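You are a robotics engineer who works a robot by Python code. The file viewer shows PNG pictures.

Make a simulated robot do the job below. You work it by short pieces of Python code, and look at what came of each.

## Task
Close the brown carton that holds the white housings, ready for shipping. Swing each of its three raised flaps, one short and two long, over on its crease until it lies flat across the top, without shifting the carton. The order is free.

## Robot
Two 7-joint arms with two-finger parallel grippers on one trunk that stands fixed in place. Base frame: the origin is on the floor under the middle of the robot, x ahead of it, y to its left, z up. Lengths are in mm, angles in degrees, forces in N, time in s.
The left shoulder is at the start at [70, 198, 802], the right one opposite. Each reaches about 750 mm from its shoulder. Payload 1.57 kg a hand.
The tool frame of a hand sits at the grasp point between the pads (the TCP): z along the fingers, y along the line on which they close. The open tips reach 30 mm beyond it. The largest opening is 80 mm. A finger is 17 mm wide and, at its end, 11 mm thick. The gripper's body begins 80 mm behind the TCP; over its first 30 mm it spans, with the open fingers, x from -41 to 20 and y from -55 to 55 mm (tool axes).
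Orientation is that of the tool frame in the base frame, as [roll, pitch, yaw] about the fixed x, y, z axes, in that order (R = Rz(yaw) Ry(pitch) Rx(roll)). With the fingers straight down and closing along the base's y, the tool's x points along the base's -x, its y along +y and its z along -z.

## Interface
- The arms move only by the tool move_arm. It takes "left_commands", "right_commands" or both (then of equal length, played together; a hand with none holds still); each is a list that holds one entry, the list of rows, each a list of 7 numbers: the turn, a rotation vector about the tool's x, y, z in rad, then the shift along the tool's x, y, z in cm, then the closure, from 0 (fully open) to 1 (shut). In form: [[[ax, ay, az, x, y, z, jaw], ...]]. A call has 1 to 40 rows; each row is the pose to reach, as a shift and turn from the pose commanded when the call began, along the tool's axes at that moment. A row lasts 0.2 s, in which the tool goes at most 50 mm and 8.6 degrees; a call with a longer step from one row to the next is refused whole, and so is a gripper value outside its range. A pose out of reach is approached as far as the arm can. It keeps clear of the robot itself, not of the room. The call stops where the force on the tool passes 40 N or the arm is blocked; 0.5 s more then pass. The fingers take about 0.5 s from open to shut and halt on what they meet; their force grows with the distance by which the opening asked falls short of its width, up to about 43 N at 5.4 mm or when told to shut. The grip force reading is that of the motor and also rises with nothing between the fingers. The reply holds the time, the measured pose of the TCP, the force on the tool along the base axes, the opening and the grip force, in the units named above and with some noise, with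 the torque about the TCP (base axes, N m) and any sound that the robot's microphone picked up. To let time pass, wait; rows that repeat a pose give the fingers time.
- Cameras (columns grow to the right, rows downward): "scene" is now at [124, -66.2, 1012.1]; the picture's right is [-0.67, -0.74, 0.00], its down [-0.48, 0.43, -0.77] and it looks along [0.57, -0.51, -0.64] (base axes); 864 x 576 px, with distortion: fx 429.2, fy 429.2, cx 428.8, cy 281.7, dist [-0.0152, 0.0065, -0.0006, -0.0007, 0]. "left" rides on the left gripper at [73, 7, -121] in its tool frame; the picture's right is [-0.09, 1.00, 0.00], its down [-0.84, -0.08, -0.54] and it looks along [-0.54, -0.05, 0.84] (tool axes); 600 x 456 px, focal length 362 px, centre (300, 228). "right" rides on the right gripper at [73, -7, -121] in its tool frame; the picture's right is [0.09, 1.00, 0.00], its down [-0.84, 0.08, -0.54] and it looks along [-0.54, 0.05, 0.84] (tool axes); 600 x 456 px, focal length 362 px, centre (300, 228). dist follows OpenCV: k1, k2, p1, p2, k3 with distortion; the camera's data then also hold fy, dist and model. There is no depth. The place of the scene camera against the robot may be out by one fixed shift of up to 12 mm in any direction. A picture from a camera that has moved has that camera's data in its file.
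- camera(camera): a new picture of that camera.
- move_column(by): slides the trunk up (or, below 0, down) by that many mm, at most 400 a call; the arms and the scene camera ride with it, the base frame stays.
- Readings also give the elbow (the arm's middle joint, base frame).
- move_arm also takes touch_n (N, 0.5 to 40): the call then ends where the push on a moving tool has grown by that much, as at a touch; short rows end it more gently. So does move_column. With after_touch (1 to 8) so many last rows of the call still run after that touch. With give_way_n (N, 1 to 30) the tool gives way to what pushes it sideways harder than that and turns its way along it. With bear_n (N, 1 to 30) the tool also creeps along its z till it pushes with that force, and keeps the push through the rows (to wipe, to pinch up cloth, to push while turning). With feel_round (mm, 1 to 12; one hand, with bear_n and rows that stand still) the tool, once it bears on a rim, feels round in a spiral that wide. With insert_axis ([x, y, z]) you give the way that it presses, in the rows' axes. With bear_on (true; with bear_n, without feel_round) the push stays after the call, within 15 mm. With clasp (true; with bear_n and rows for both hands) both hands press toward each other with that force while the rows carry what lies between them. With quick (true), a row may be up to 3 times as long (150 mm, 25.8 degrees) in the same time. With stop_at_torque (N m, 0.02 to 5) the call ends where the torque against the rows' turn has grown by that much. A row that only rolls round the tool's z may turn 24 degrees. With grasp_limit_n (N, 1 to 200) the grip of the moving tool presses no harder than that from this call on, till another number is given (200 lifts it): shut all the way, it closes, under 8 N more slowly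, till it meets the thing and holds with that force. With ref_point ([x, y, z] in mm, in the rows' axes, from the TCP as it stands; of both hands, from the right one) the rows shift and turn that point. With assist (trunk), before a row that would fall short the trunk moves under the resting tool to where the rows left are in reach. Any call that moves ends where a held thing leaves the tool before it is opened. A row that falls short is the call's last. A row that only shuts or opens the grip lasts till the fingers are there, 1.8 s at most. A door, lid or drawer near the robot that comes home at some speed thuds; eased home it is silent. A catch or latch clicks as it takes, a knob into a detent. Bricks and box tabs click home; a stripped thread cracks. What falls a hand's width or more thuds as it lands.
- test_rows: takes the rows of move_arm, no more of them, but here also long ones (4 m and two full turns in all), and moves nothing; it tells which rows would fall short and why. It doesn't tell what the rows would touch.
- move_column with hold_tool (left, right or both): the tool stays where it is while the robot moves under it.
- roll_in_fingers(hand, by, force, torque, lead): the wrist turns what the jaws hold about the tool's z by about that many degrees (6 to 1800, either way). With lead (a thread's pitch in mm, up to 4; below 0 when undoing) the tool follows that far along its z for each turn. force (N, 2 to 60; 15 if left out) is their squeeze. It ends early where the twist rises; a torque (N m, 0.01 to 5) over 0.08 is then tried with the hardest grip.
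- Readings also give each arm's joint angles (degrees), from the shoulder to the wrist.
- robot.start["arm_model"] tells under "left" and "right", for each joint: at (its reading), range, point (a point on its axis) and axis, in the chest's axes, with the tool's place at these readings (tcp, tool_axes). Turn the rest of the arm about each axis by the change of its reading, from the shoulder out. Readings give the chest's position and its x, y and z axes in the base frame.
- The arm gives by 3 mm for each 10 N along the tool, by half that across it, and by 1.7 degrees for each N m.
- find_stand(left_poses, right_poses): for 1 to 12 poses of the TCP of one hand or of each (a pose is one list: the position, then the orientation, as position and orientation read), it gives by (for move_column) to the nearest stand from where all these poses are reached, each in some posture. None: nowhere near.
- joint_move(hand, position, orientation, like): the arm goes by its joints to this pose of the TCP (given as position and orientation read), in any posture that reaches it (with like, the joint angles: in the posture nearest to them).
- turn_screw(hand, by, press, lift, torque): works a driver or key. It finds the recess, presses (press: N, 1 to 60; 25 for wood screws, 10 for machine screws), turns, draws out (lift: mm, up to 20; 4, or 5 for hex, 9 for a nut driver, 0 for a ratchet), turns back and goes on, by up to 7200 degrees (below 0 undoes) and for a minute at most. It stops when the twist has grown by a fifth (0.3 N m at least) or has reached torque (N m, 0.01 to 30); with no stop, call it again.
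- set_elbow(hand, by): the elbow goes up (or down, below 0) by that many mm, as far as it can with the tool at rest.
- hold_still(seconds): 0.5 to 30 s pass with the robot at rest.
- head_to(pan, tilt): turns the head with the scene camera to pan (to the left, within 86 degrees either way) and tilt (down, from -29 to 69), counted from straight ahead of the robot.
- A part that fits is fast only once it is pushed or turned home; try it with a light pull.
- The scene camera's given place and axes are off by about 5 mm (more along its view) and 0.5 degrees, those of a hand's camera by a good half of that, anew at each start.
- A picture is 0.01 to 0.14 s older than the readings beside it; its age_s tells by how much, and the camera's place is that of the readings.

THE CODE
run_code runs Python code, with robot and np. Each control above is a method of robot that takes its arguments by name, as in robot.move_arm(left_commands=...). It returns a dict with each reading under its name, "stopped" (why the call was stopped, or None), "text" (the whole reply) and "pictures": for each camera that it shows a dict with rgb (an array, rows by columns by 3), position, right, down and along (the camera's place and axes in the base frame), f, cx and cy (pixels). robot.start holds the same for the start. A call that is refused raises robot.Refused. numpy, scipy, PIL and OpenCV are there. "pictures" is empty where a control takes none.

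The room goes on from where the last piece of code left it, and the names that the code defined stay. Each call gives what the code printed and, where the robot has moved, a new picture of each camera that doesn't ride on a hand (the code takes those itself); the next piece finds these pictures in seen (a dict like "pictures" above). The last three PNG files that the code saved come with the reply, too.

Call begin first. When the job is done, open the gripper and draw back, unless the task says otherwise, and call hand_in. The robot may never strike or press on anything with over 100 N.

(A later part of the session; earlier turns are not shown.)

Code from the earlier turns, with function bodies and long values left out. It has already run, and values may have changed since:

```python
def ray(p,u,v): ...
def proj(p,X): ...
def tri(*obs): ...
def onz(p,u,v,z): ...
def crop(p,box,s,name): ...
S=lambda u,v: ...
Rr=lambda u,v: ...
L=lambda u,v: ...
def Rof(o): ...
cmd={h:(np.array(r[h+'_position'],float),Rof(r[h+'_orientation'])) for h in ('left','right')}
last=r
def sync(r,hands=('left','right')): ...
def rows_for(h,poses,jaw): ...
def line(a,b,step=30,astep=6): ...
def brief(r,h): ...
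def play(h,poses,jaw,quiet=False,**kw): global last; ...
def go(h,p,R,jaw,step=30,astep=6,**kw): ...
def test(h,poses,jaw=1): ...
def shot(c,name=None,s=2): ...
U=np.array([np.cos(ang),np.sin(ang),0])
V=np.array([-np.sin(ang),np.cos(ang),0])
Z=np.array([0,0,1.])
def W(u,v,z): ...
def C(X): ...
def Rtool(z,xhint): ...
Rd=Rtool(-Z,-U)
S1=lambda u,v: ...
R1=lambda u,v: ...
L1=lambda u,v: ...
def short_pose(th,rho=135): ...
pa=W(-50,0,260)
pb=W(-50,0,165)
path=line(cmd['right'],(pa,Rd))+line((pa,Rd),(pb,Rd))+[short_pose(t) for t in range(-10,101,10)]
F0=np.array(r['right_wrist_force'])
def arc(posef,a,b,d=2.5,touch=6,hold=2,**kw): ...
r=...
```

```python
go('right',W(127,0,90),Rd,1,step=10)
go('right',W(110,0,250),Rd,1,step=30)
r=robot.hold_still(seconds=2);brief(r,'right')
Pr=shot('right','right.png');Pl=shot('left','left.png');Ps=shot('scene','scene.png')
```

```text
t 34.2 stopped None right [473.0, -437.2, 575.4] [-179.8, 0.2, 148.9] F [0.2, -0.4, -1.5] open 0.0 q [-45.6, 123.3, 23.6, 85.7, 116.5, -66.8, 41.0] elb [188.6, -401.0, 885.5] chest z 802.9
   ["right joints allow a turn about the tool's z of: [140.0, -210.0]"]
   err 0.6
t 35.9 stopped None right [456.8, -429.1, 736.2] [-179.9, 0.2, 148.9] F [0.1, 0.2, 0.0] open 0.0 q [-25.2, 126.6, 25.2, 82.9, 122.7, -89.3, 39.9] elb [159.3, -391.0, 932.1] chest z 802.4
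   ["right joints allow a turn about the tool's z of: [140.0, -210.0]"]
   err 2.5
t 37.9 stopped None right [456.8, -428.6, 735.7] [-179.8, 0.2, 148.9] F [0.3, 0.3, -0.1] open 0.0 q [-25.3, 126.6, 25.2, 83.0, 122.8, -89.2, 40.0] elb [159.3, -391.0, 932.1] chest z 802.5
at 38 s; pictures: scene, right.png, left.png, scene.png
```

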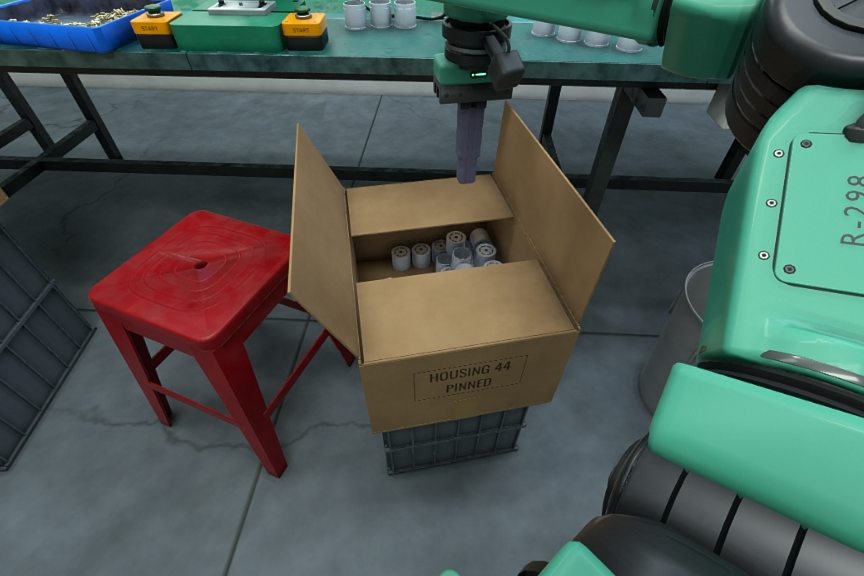

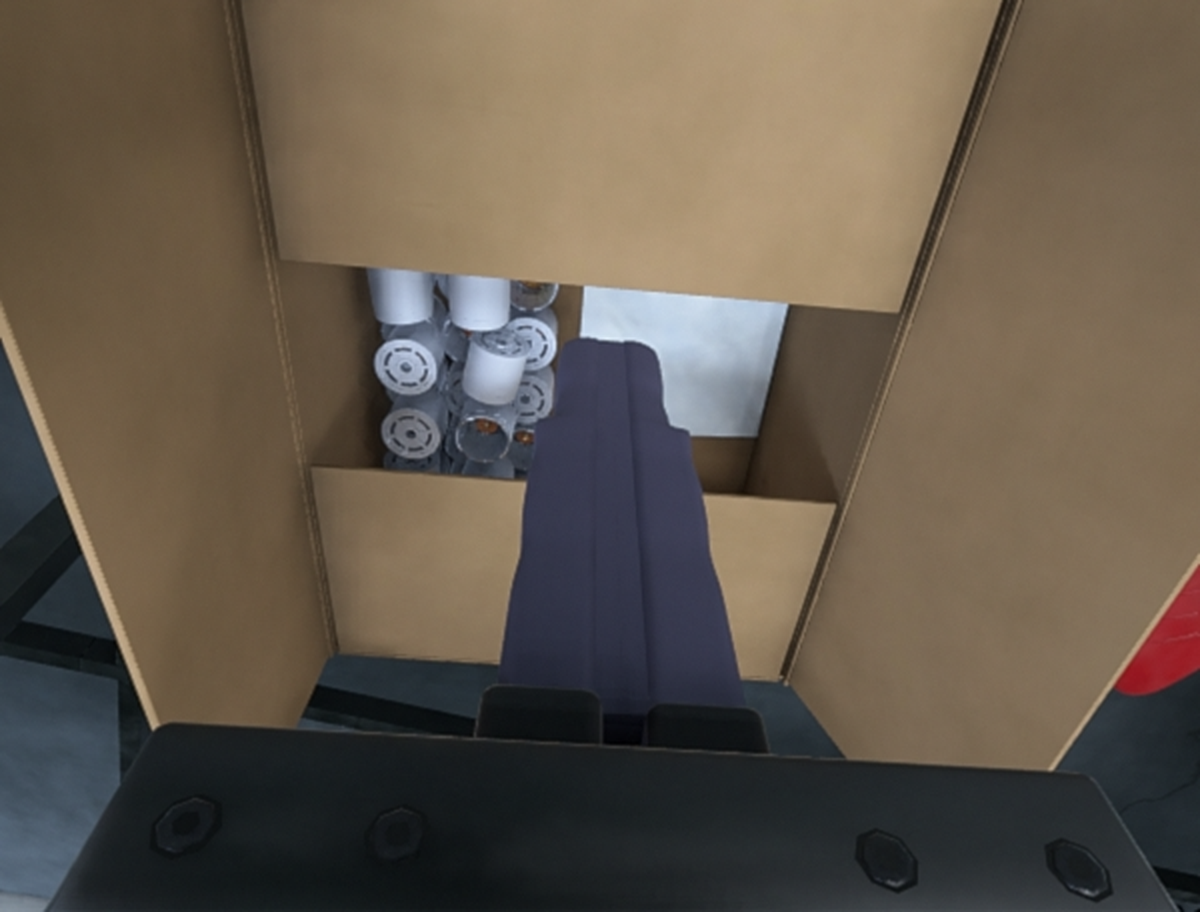

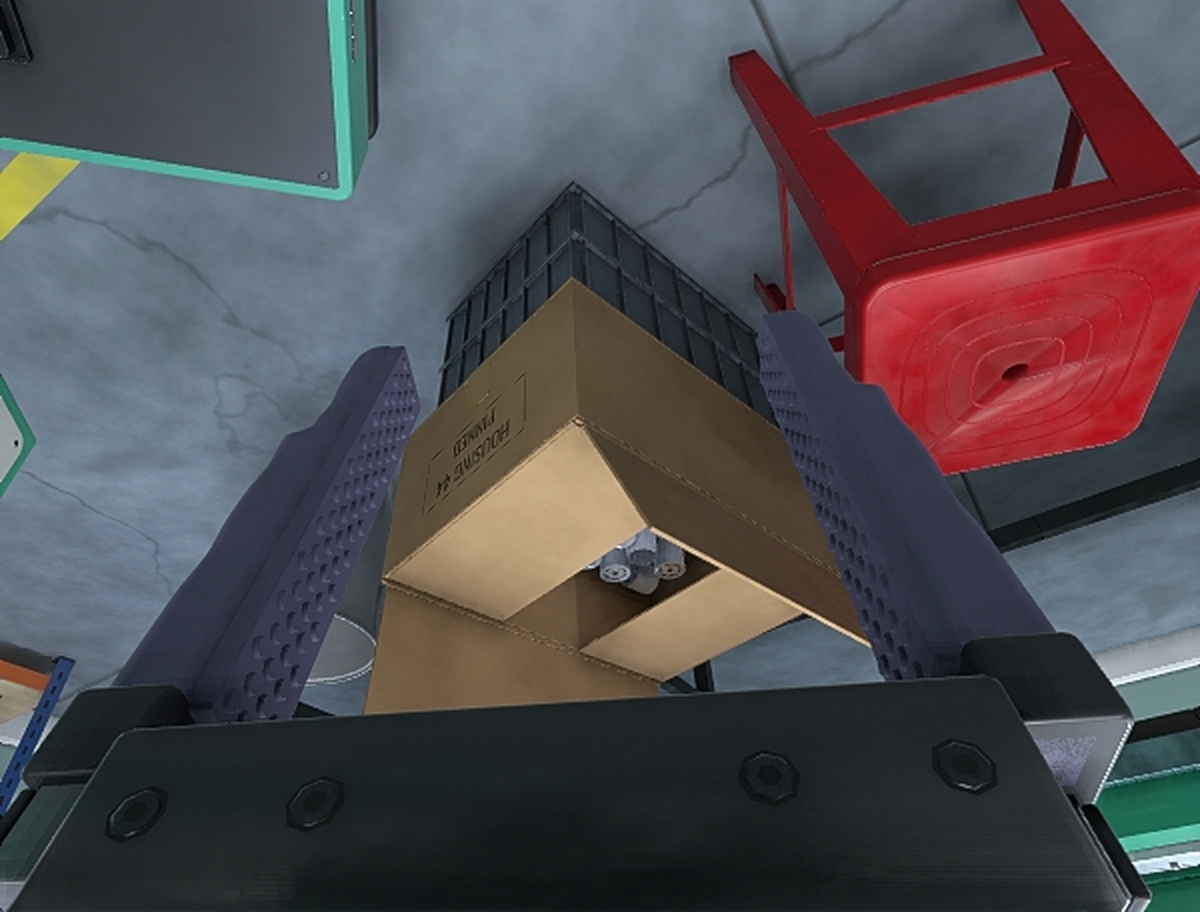

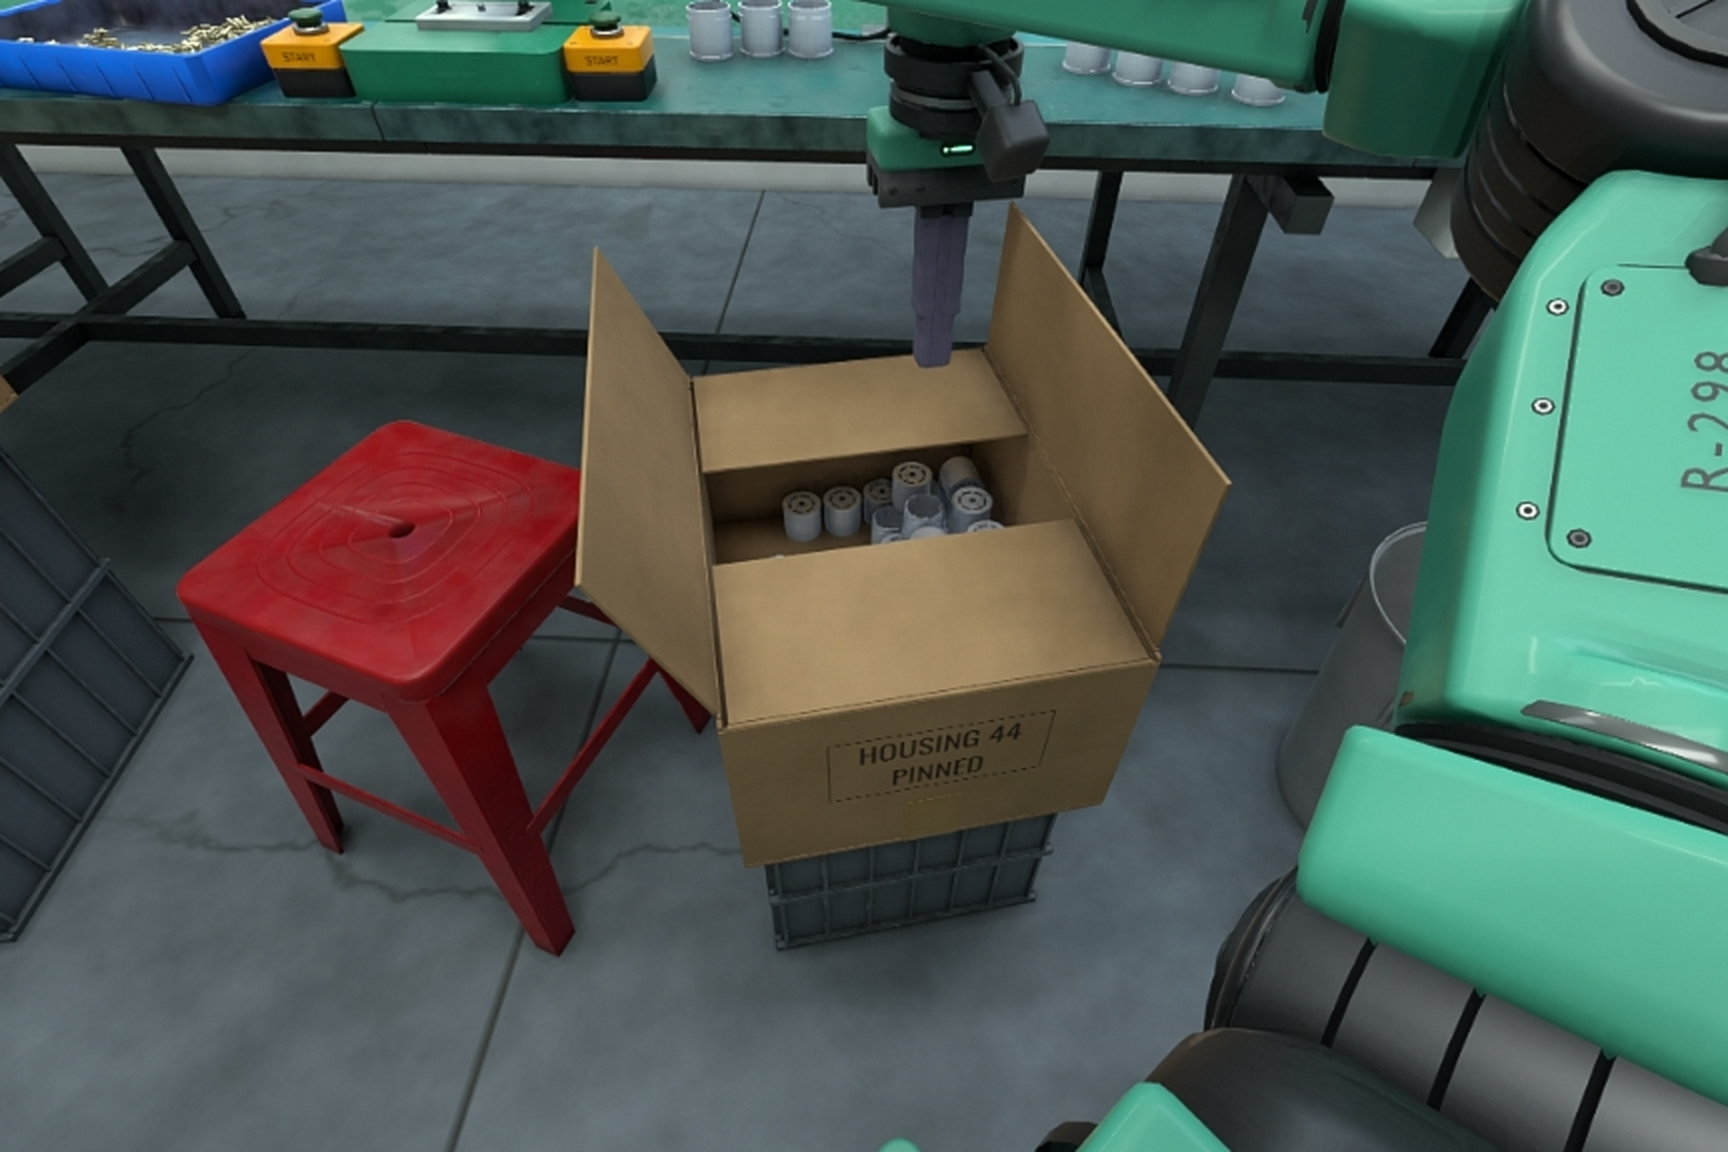

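```python
def long_pose(th,side=-1,u=150,tilt=15,rho=135):
    # side=-1: right flap, +1: left flap; th: 0 upright, 90 flat
    t=np.radians(th);k=np.radians(tilt)
    inn=rho*np.sin(t)-3*np.cos(t); cz=4+rho*np.cos(t)+3*np.sin(t)
    v=side*(167-(inn-9))
    zt=np.sin(k)*U-np.cos(k)*Z
    tip=W(u,v,cz+7*np.sin(k))
    return (tip-30*zt,Rtool(zt,-U))
for side,th0 in ((-1,-22),(1,-38)):
  for u,tilt in ((150,15),(130,20),(110,15)):
    s=long_pose(th0,side,u,tilt); top=(np.array([s[0][0],s[0][1],740.]),s[1])
    path=line(cmd['right'],top,50,8)+line(top,s,50)+[long_pose(t,side,u,tilt) for t in np.linspace(th0,92,12)]
    print(side,u,tilt,len(path),C(s[0]));test('right',path)
```

```text
-1 150 15 19 [ 142.2 -229.4  158.8]
every row is in reach
-1 130 20 19 [ 119.7 -229.4  158.6]
every row is in reach
-1 110 15 19 [ 102.2 -229.4  158.8]
every row is in reach
1 150 15 21 [142.2 261.5 139.3]
right hand would fall short: row 6, 7, 8, 9, 10, 11 (row 6: joint 1, 2 at its end (1 is at the shoulder); short by 37.0 mm and 2.0 degrees; another posture of the arm reaches the last pose; with assist the robot looks for a place from which the rows are in reach)
1 130 20 21 [119.7 261.5 139.1]
right hand would fall short: row 6 (row 6: joint 1, 2 at its end (1 is at the shoulder); short by 5.0 mm and 0.0 degrees; another posture of the arm reaches the last pose; with assist the robot looks for a place from which the rows are in reach)
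1 110 15 21 [102.2 261.5 139.3]
right hand would fall short: row 6 (row 6: joint 1, 2 at its end (1 is at the shoulder); short by 6.0 mm and 0.0 degrees; another posture of the arm reaches the last pose; with assist the robot looks for a place from which the rows are in reach)
at 38 s; pictures: scene
```

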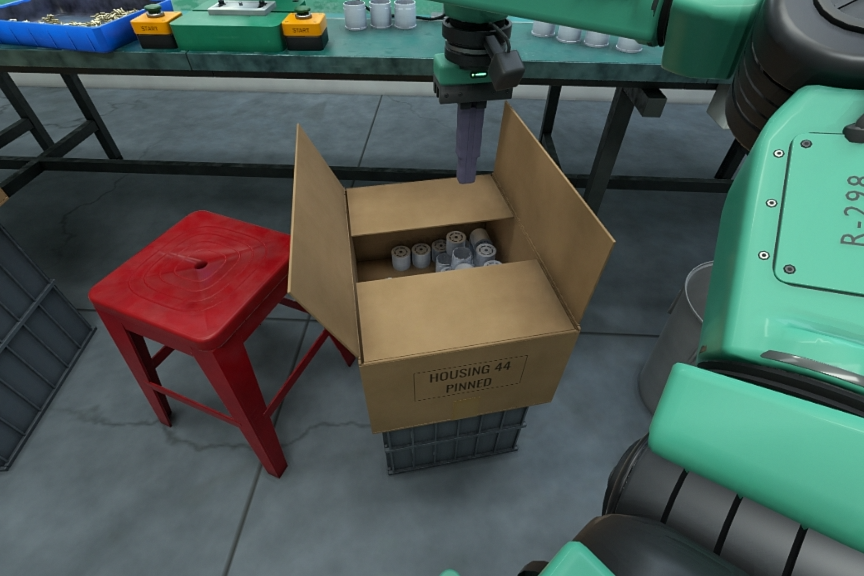

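```python
kw=dict(side=-1,u=150,tilt=15)
s=long_pose(-22,**kw);top=(np.array([s[0][0],s[0][1],740.]),s[1])
go('right',*top,1)
go('right',*s,1,step=15,touch_n=4)
r=robot.hold_still(seconds=1);brief(r,'right');F0=np.array(r['right_wrist_force'])
Pr=shot('right','right.png')
```

```text
t 40.7 stopped None right [367.9, -641.2, 739.8] [180.0, 14.9, 149.0] F [0.2, 0.3, -0.1] open 0.0 q [8.0, 104.2, 2.1, 69.8, 97.0, -89.6, 11.0] elb [87.2, -436.7, 868.8] chest z 801.2
   ["right joints allow a turn about the tool's z of: [160.0, -180.0]"]
   err 0.5
t 45.0 stopped None right [367.1, -640.8, 644.9] [180.0, 14.9, 149.0] F [0.6, 0.6, 0.6] open 0.0 q [24.9, 103.4, -30.6, 78.7, 99.3, -72.9, 13.8] elb [77.8, -446.3, 850.9] chest z 801.1
   ["right joints allow a turn about the tool's z of: [160.0, -180.0]"]
   err 1.7
t 46.0 stopped None right [366.9, -640.9, 644.9] [180.0, 14.9, 149.0] F [-0.4, 0.5, -0.2] open 0.0 q [24.9, 103.4, -30.5, 78.7, 99.3, -73.0, 13.8] elb [77.8, -446.3, 850.9] chest z 801.1
at 46 s; pictures: scene, right.png
```

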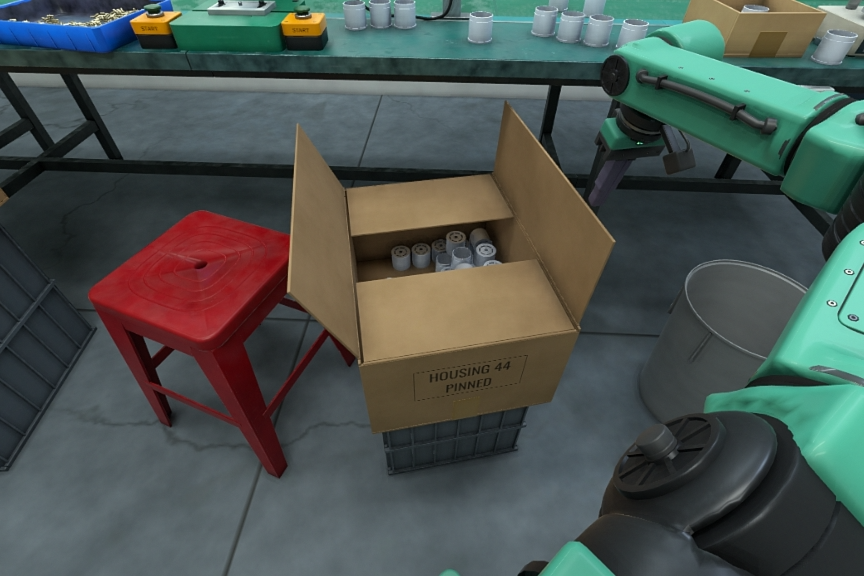

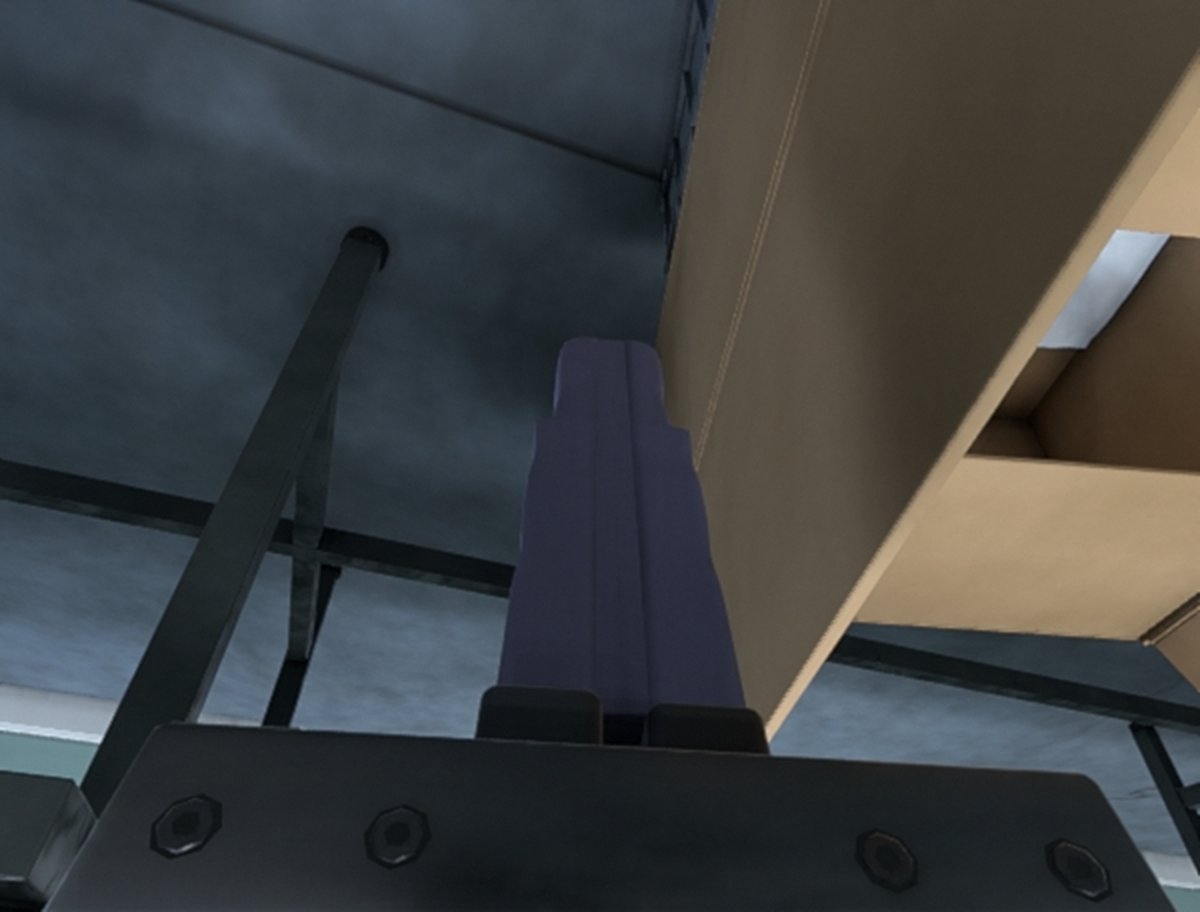

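```python
for a,b in ((-22,5),(5,25),(25,50),(50,75)):
    r=arc(long_pose,a,b,touch=4,**kw)
    if r['stopped']:break
Pr=shot('right','right.png');Pl=shot('left','left.png')
```

```text
5 stop None tcp [ 141.6 -169.2  170.5] F(u,v,z) [-0.2  0.5 -0.4] []
25 stop None tcp [ 142.6 -122.7  159.3] F(u,v,z) [ 0.3 -1.2  0.2] []
50 stop None tcp [141.2 -74.8 125.2] F(u,v,z) [ 0.3 -0.3  1.1] []
75 stop None tcp [142.1 -48.   72. ] F(u,v,z) [0.7 0.8 0.1] []
at 58 s; pictures: scene, right.png, left.png
```

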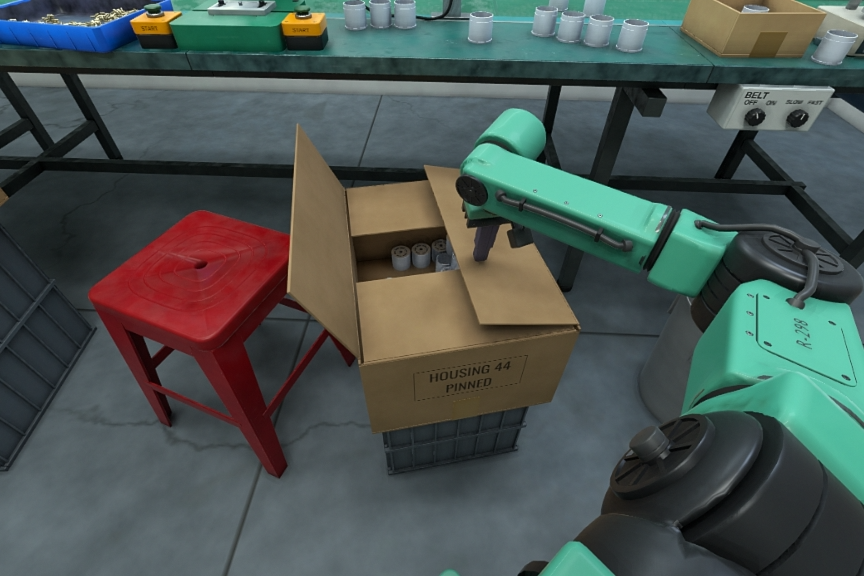

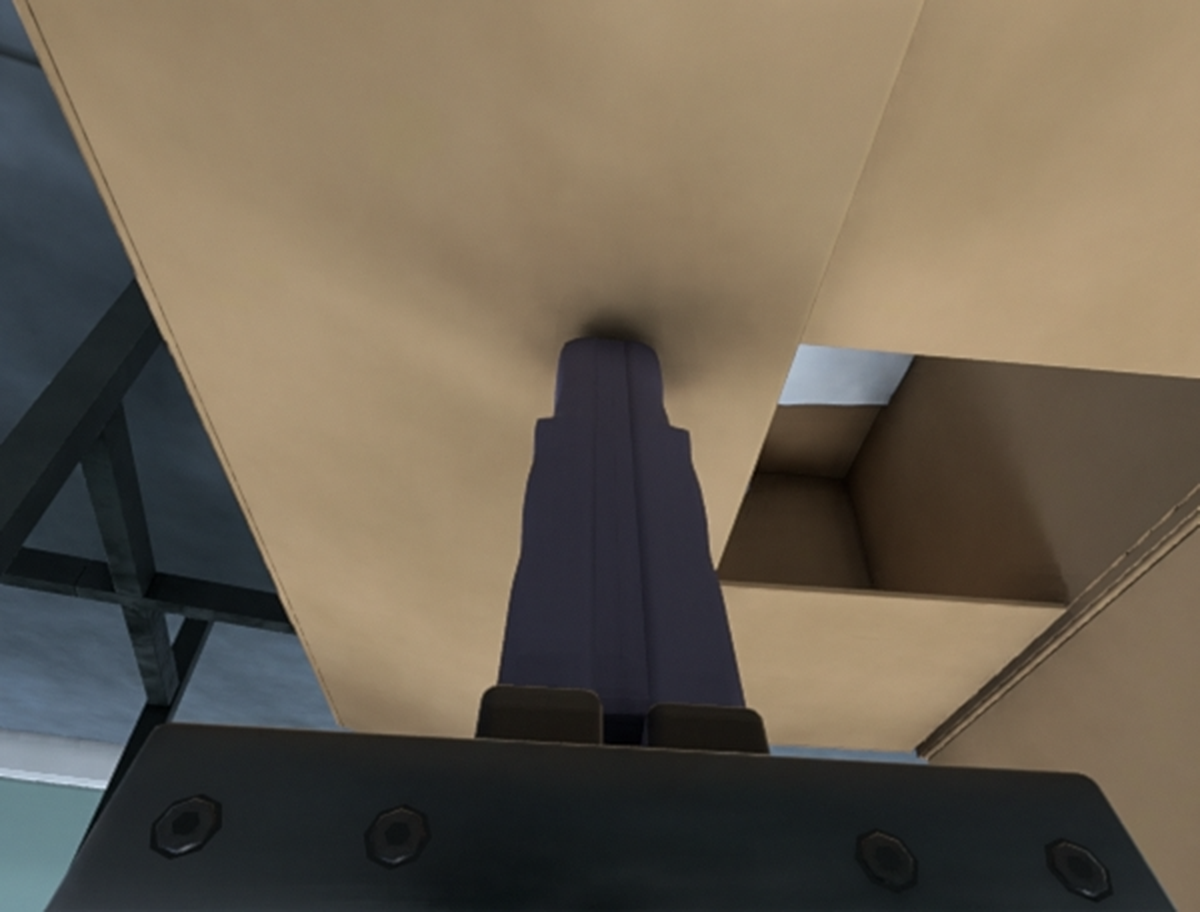

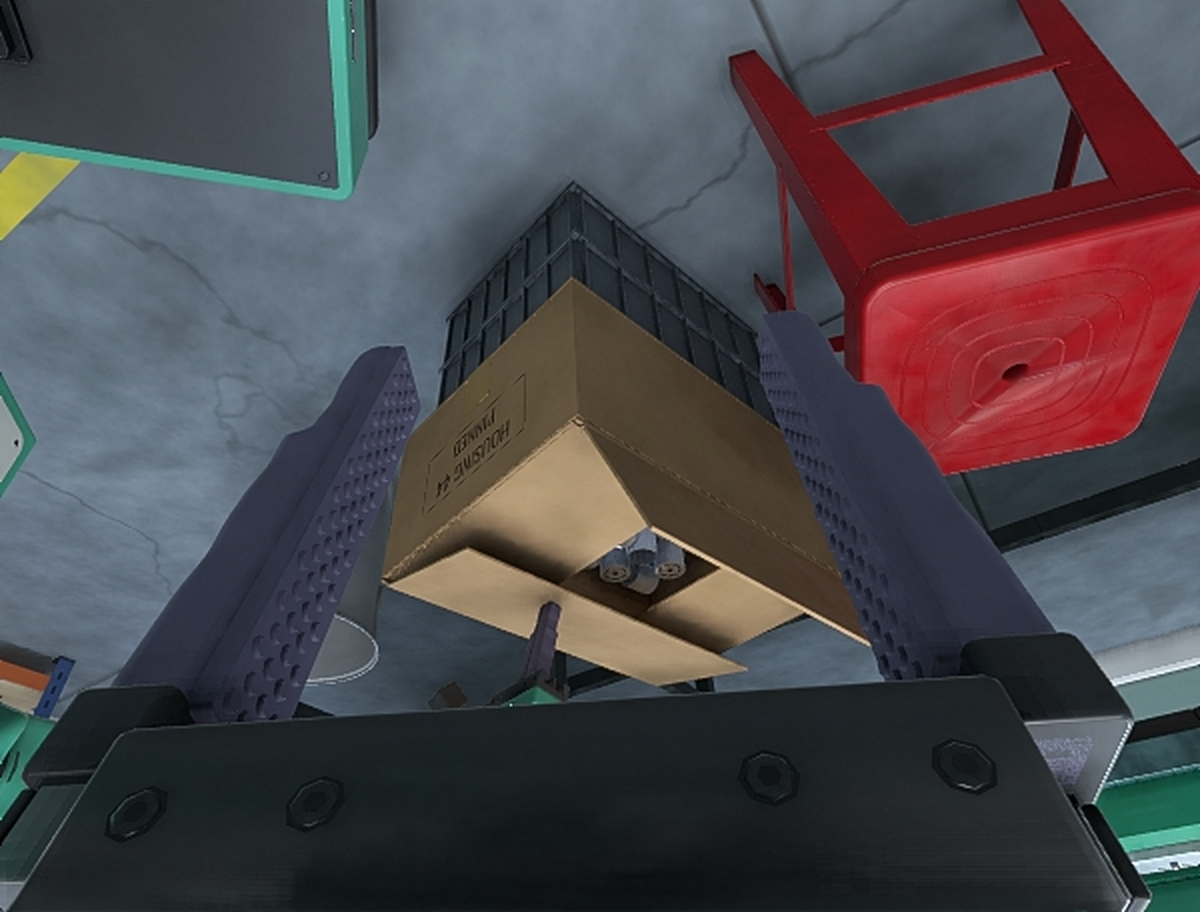

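```python
def home(kw,start=75):
    r=arc(long_pose,start,86,d=1.5,touch=3,**kw)
    a=86
    while not r['stopped'] and a<93:
        r=arc(long_pose,a,a+1,d=0.25,touch=3,hold=4,**kw);a+=1
        if r['right_wrist_force'][2]-F0[2]>2.5:break
    return r
r=home(kw)
Pr=shot('right','right.png');Pl=shot('left','left.png')
```

```text
86 stop None tcp [140.6 -43.6  47.6] F(u,v,z) [ 0.2 -0.2  0.5] []
87 stop None tcp [140.3 -43.2  45.7] F(u,v,z) [ 0.6 -0.9  0.1] []
88 stop None tcp [141.6 -42.2  43.6] F(u,v,z) [ 0.9  0.1 -1. ] []
89 stop stopped in row 5 (right hand): the force on the tool changed by as much as was asked; the commanded pose now lies on the row's line, as far along as the tool got tcp [140.8 -42.8  42.2] F(u,v,z) [ 0.7 -0.3  1.1] ["stopped in row 5 (right hand): the force on the tool changed by as much as was asked; the commanded pose now lies on the row's line, as far along as the tool got"]
at 65 s; pictures: scene, right.png, left.png
```

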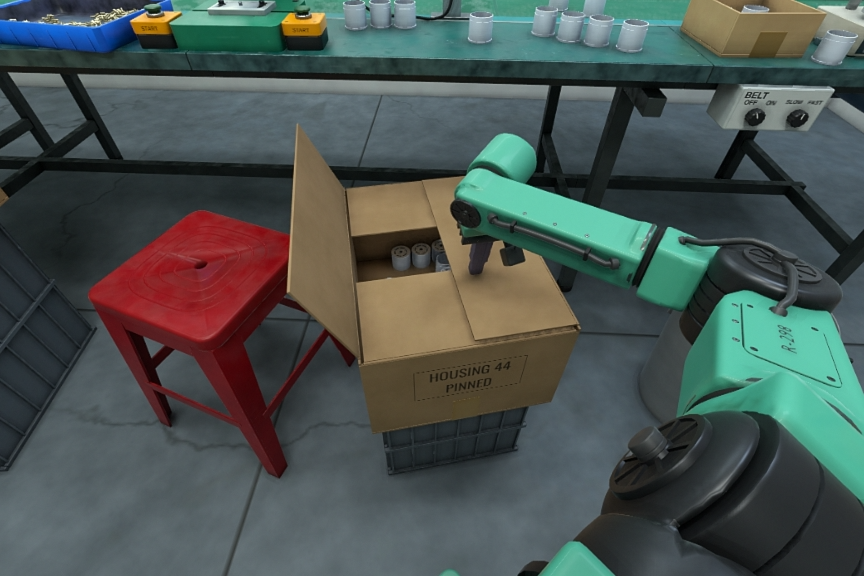

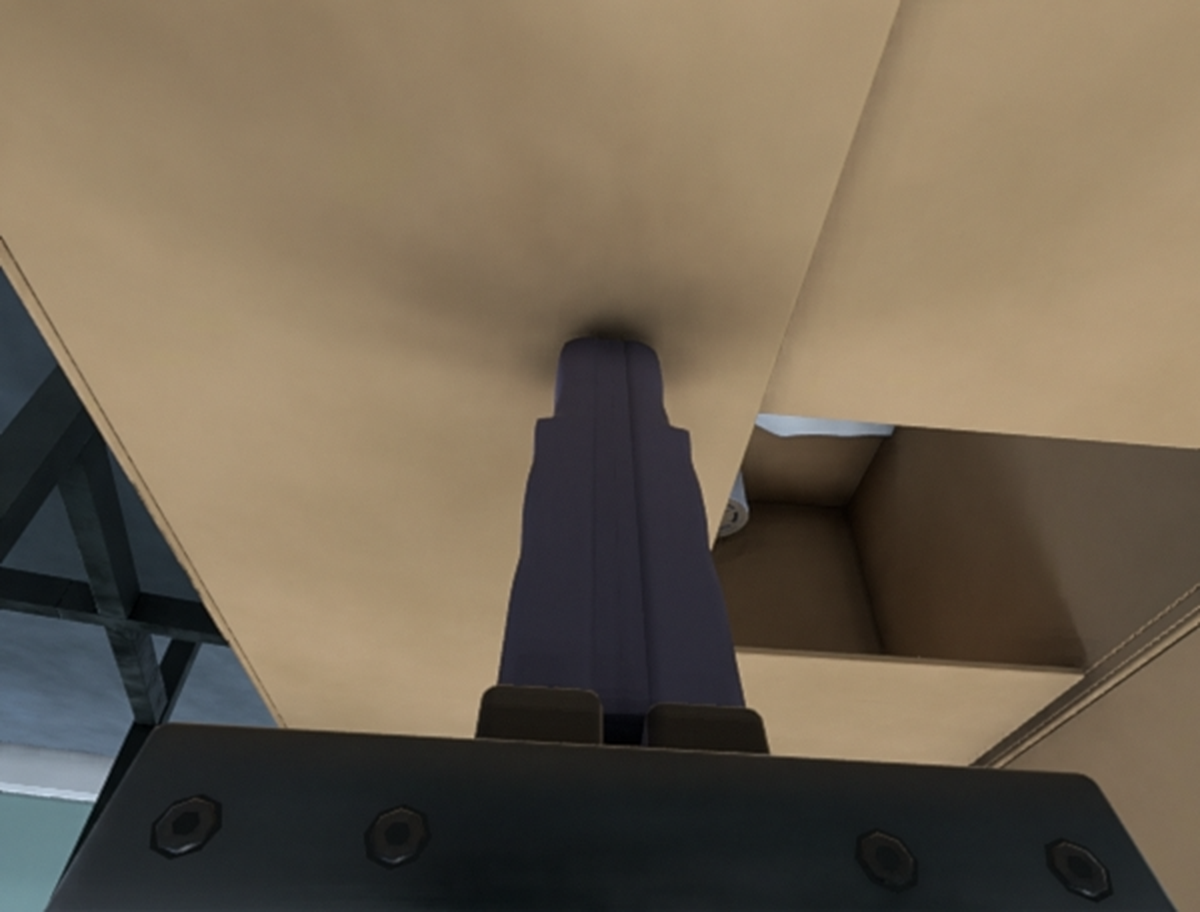

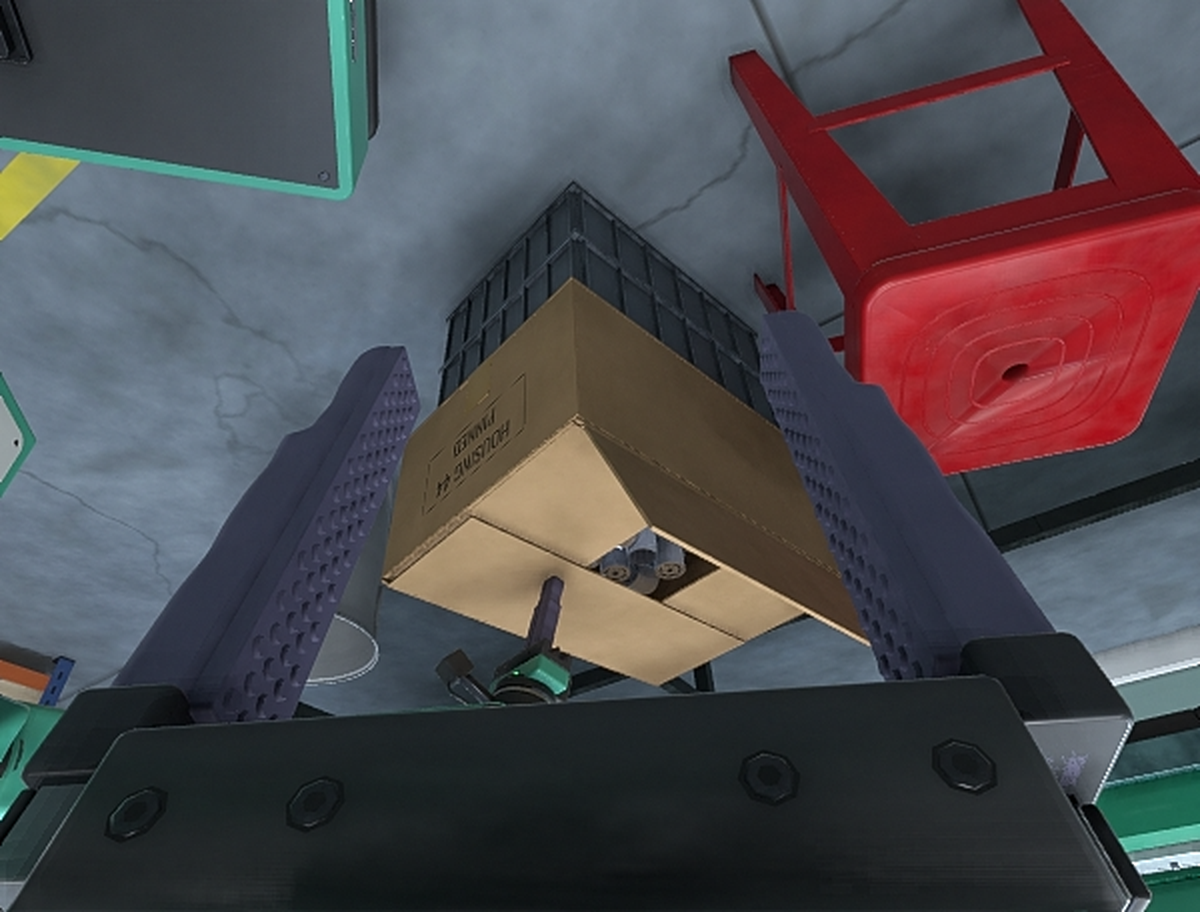

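```python
p,R=cmd['right']
r=play('right',[(p-Z*d,R) for d in (0.5,1,1.5,2,2,2,2)],1,touch_n=6)
print(C(r['right_position']))
p,R=cmd['right']
go('right',p+Z*40,R,1,step=10)
kwl=dict(side=1,u=115,tilt=24)
Rl=long_pose(0,**kwl)[1];ul=C(long_pose(0,**kwl)[0])[0]
go('right',W(ul,-20,235),Rl,1)
top=(W(ul,272,230),Rl);s=(W(ul,272,160),Rl);s2=long_pose(0,**kwl)
path=line(cmd['right'],top,40)+line(top,s,30)+line(s,s2,30)+[long_pose(t,**kwl) for t in np.linspace(0,92,12)]
test('right',path)
Ps=shot('scene','scene.png')
```

```text
t 67.0 stopped None right [463.1, -481.0, 527.1] [-179.9, 15.0, 149.0] F [-0.9, -0.4, 4.2] open 0.0 q [18.9, 74.1, -23.1, 97.2, 63.9, -77.8, 45.4] elb [119.8, -436.1, 735.5] chest z 800.9
   ["right joints allow a turn about the tool's z of: [200.0, -220.0]"]
   err 1.9
[140.9 -43.1  42.1]
t 68.2 stopped None right [463.0, -480.9, 566.1] [180.0, 14.9, 149.0] F [0.2, -0.4, -0.6] open 0.0 q [21.9, 76.2, -20.8, 99.2, 67.0, -83.0, 45.2] elb [122.1, -440.7, 746.3] chest z 800.9
   ["right joints allow a turn about the tool's z of: [200.0, -220.0]"]
   err 0.9
t 69.9 stopped None right [445.3, -441.0, 720.7] [180.0, 23.9, 148.8] F [-0.3, 0.7, -0.5] open 0.0 q [23.0, 94.8, -7.0, 116.8, 81.2, -88.9, 55.9] elb [86.4, -449.2, 828.3] chest z 800.9
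   ["right joints allow a turn about the tool's z of: [120.0, -220.0]"]
   err 3.1
every row is in reach
at 70 s; pictures: scene, scene.png
```

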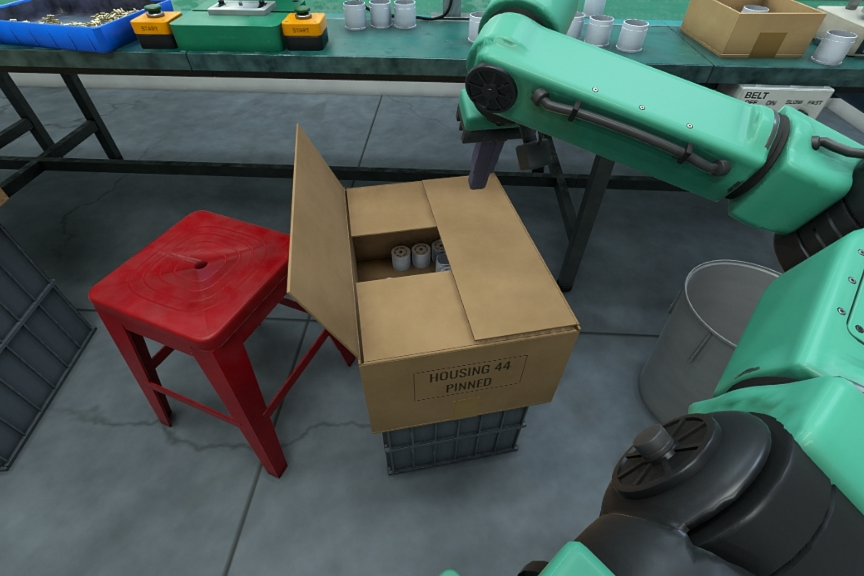

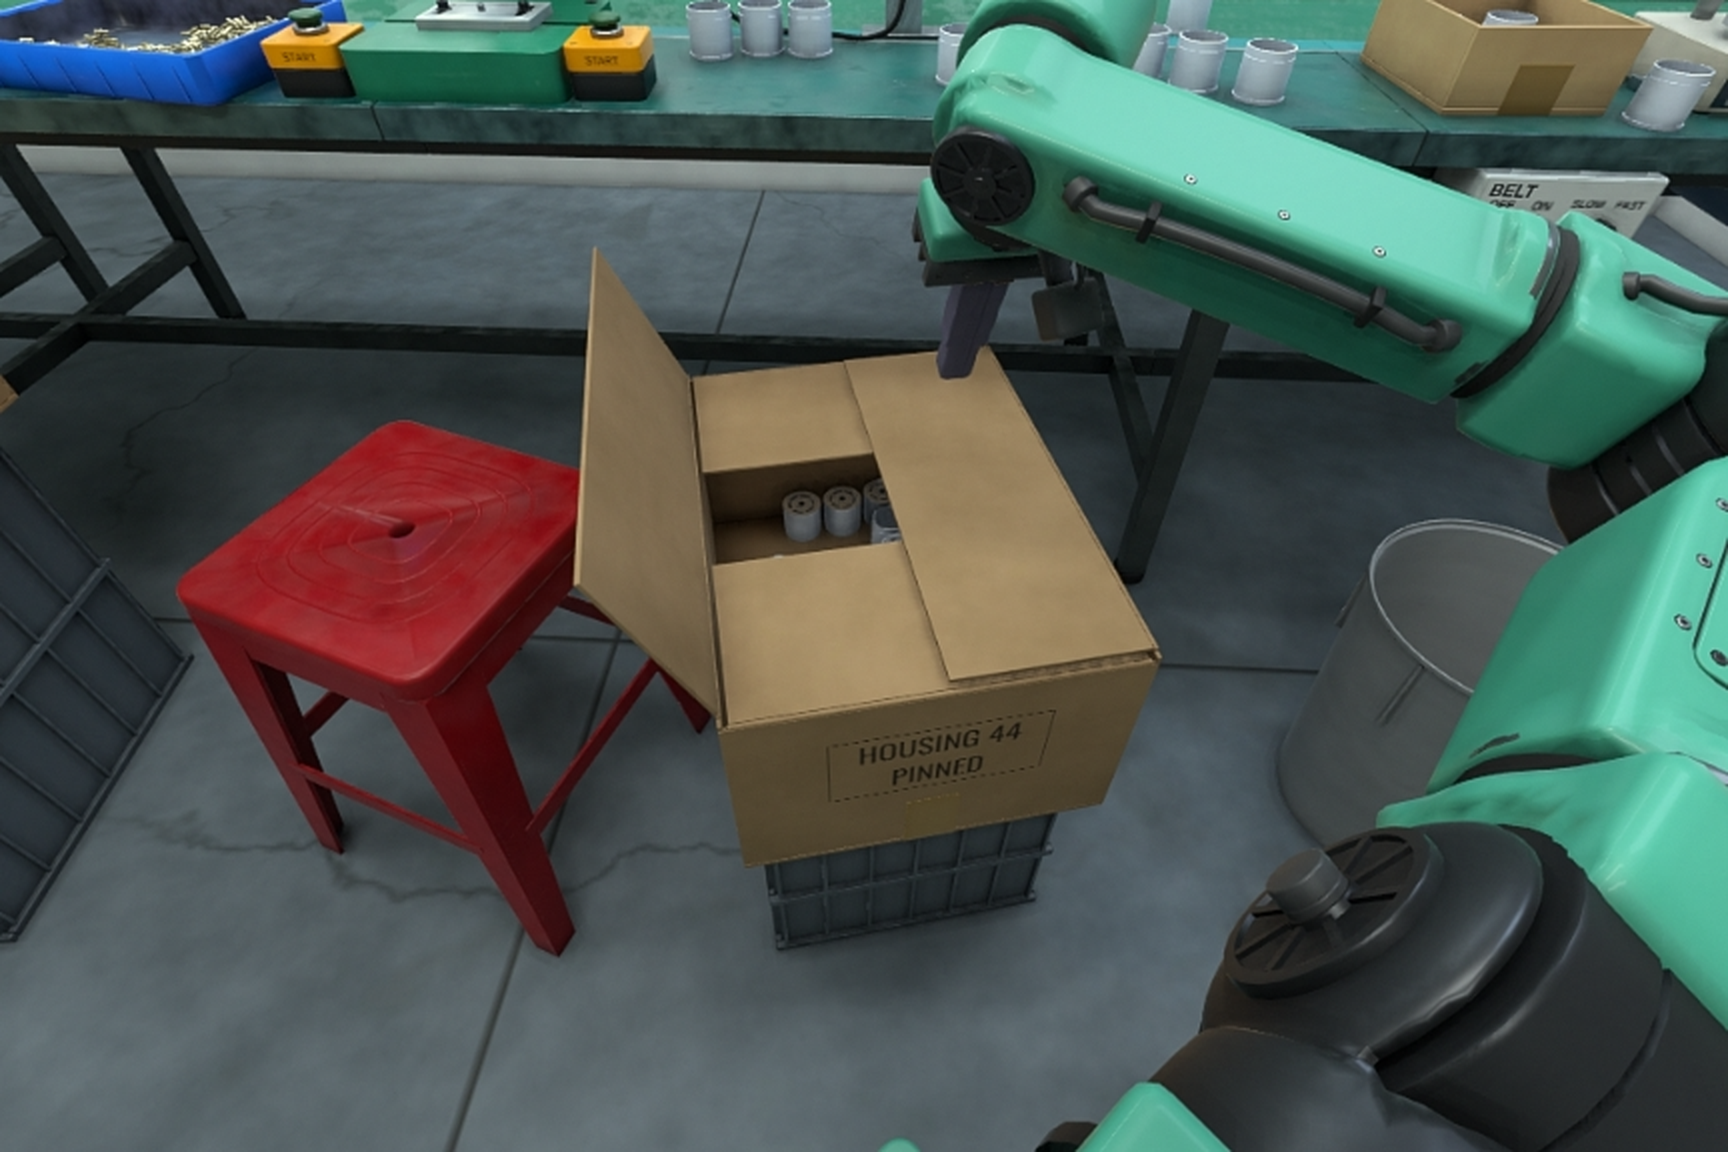

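```python
go('right',*top,1,step=25)
Pr=shot('right','right0.png')
print(C(last['right_position']))
if not last['stopped'] and C(last['right_position'])[1]>266:
    go('right',*s,1,step=15,touch_n=4)
r=robot.hold_still(seconds=1);brief(r,'right');F0=np.array(r['right_wrist_force'])
Pr=shot('right','right.png');Pl=shot('left','left.png')
```

```text
t 73.1 stopped None right [595.0, -190.8, 716.0] [-179.9, 23.9, 148.8] F [0.0, 0.9, -0.5] open 0.0 q [82.8, 29.9, -63.7, 85.2, 56.2, -107.1, 74.9] elb [300.8, -301.0, 781.5] chest z 799.5
   ["right joints allow a turn about the tool's z of: [100.0, -250.0]"]
   err 2.6
[104.5 273.6 231. ]
t 76.3 stopped None right [594.8, -191.2, 644.4] [-179.9, 23.9, 148.9] F [-0.1, -0.3, 0.3] open 0.0 q [75.5, 33.1, -67.6, 89.0, 53.1, -99.8, 78.1] elb [288.1, -313.2, 755.2] chest z 798.7
   ["right joints allow a turn about the tool's z of: [140.0, -260.0]"]
   err 2.2
t 77.3 stopped None right [594.7, -191.4, 644.7] [-179.9, 23.9, 148.8] F [0.4, 0.4, 0.3] open 0.0 q [75.6, 33.1, -67.6, 89.0, 53.1, -99.8, 78.1] elb [288.1, -313.2, 755.2] chest z 798.7
at 77 s; pictures: scene, right0.png, right.png, left.png
```

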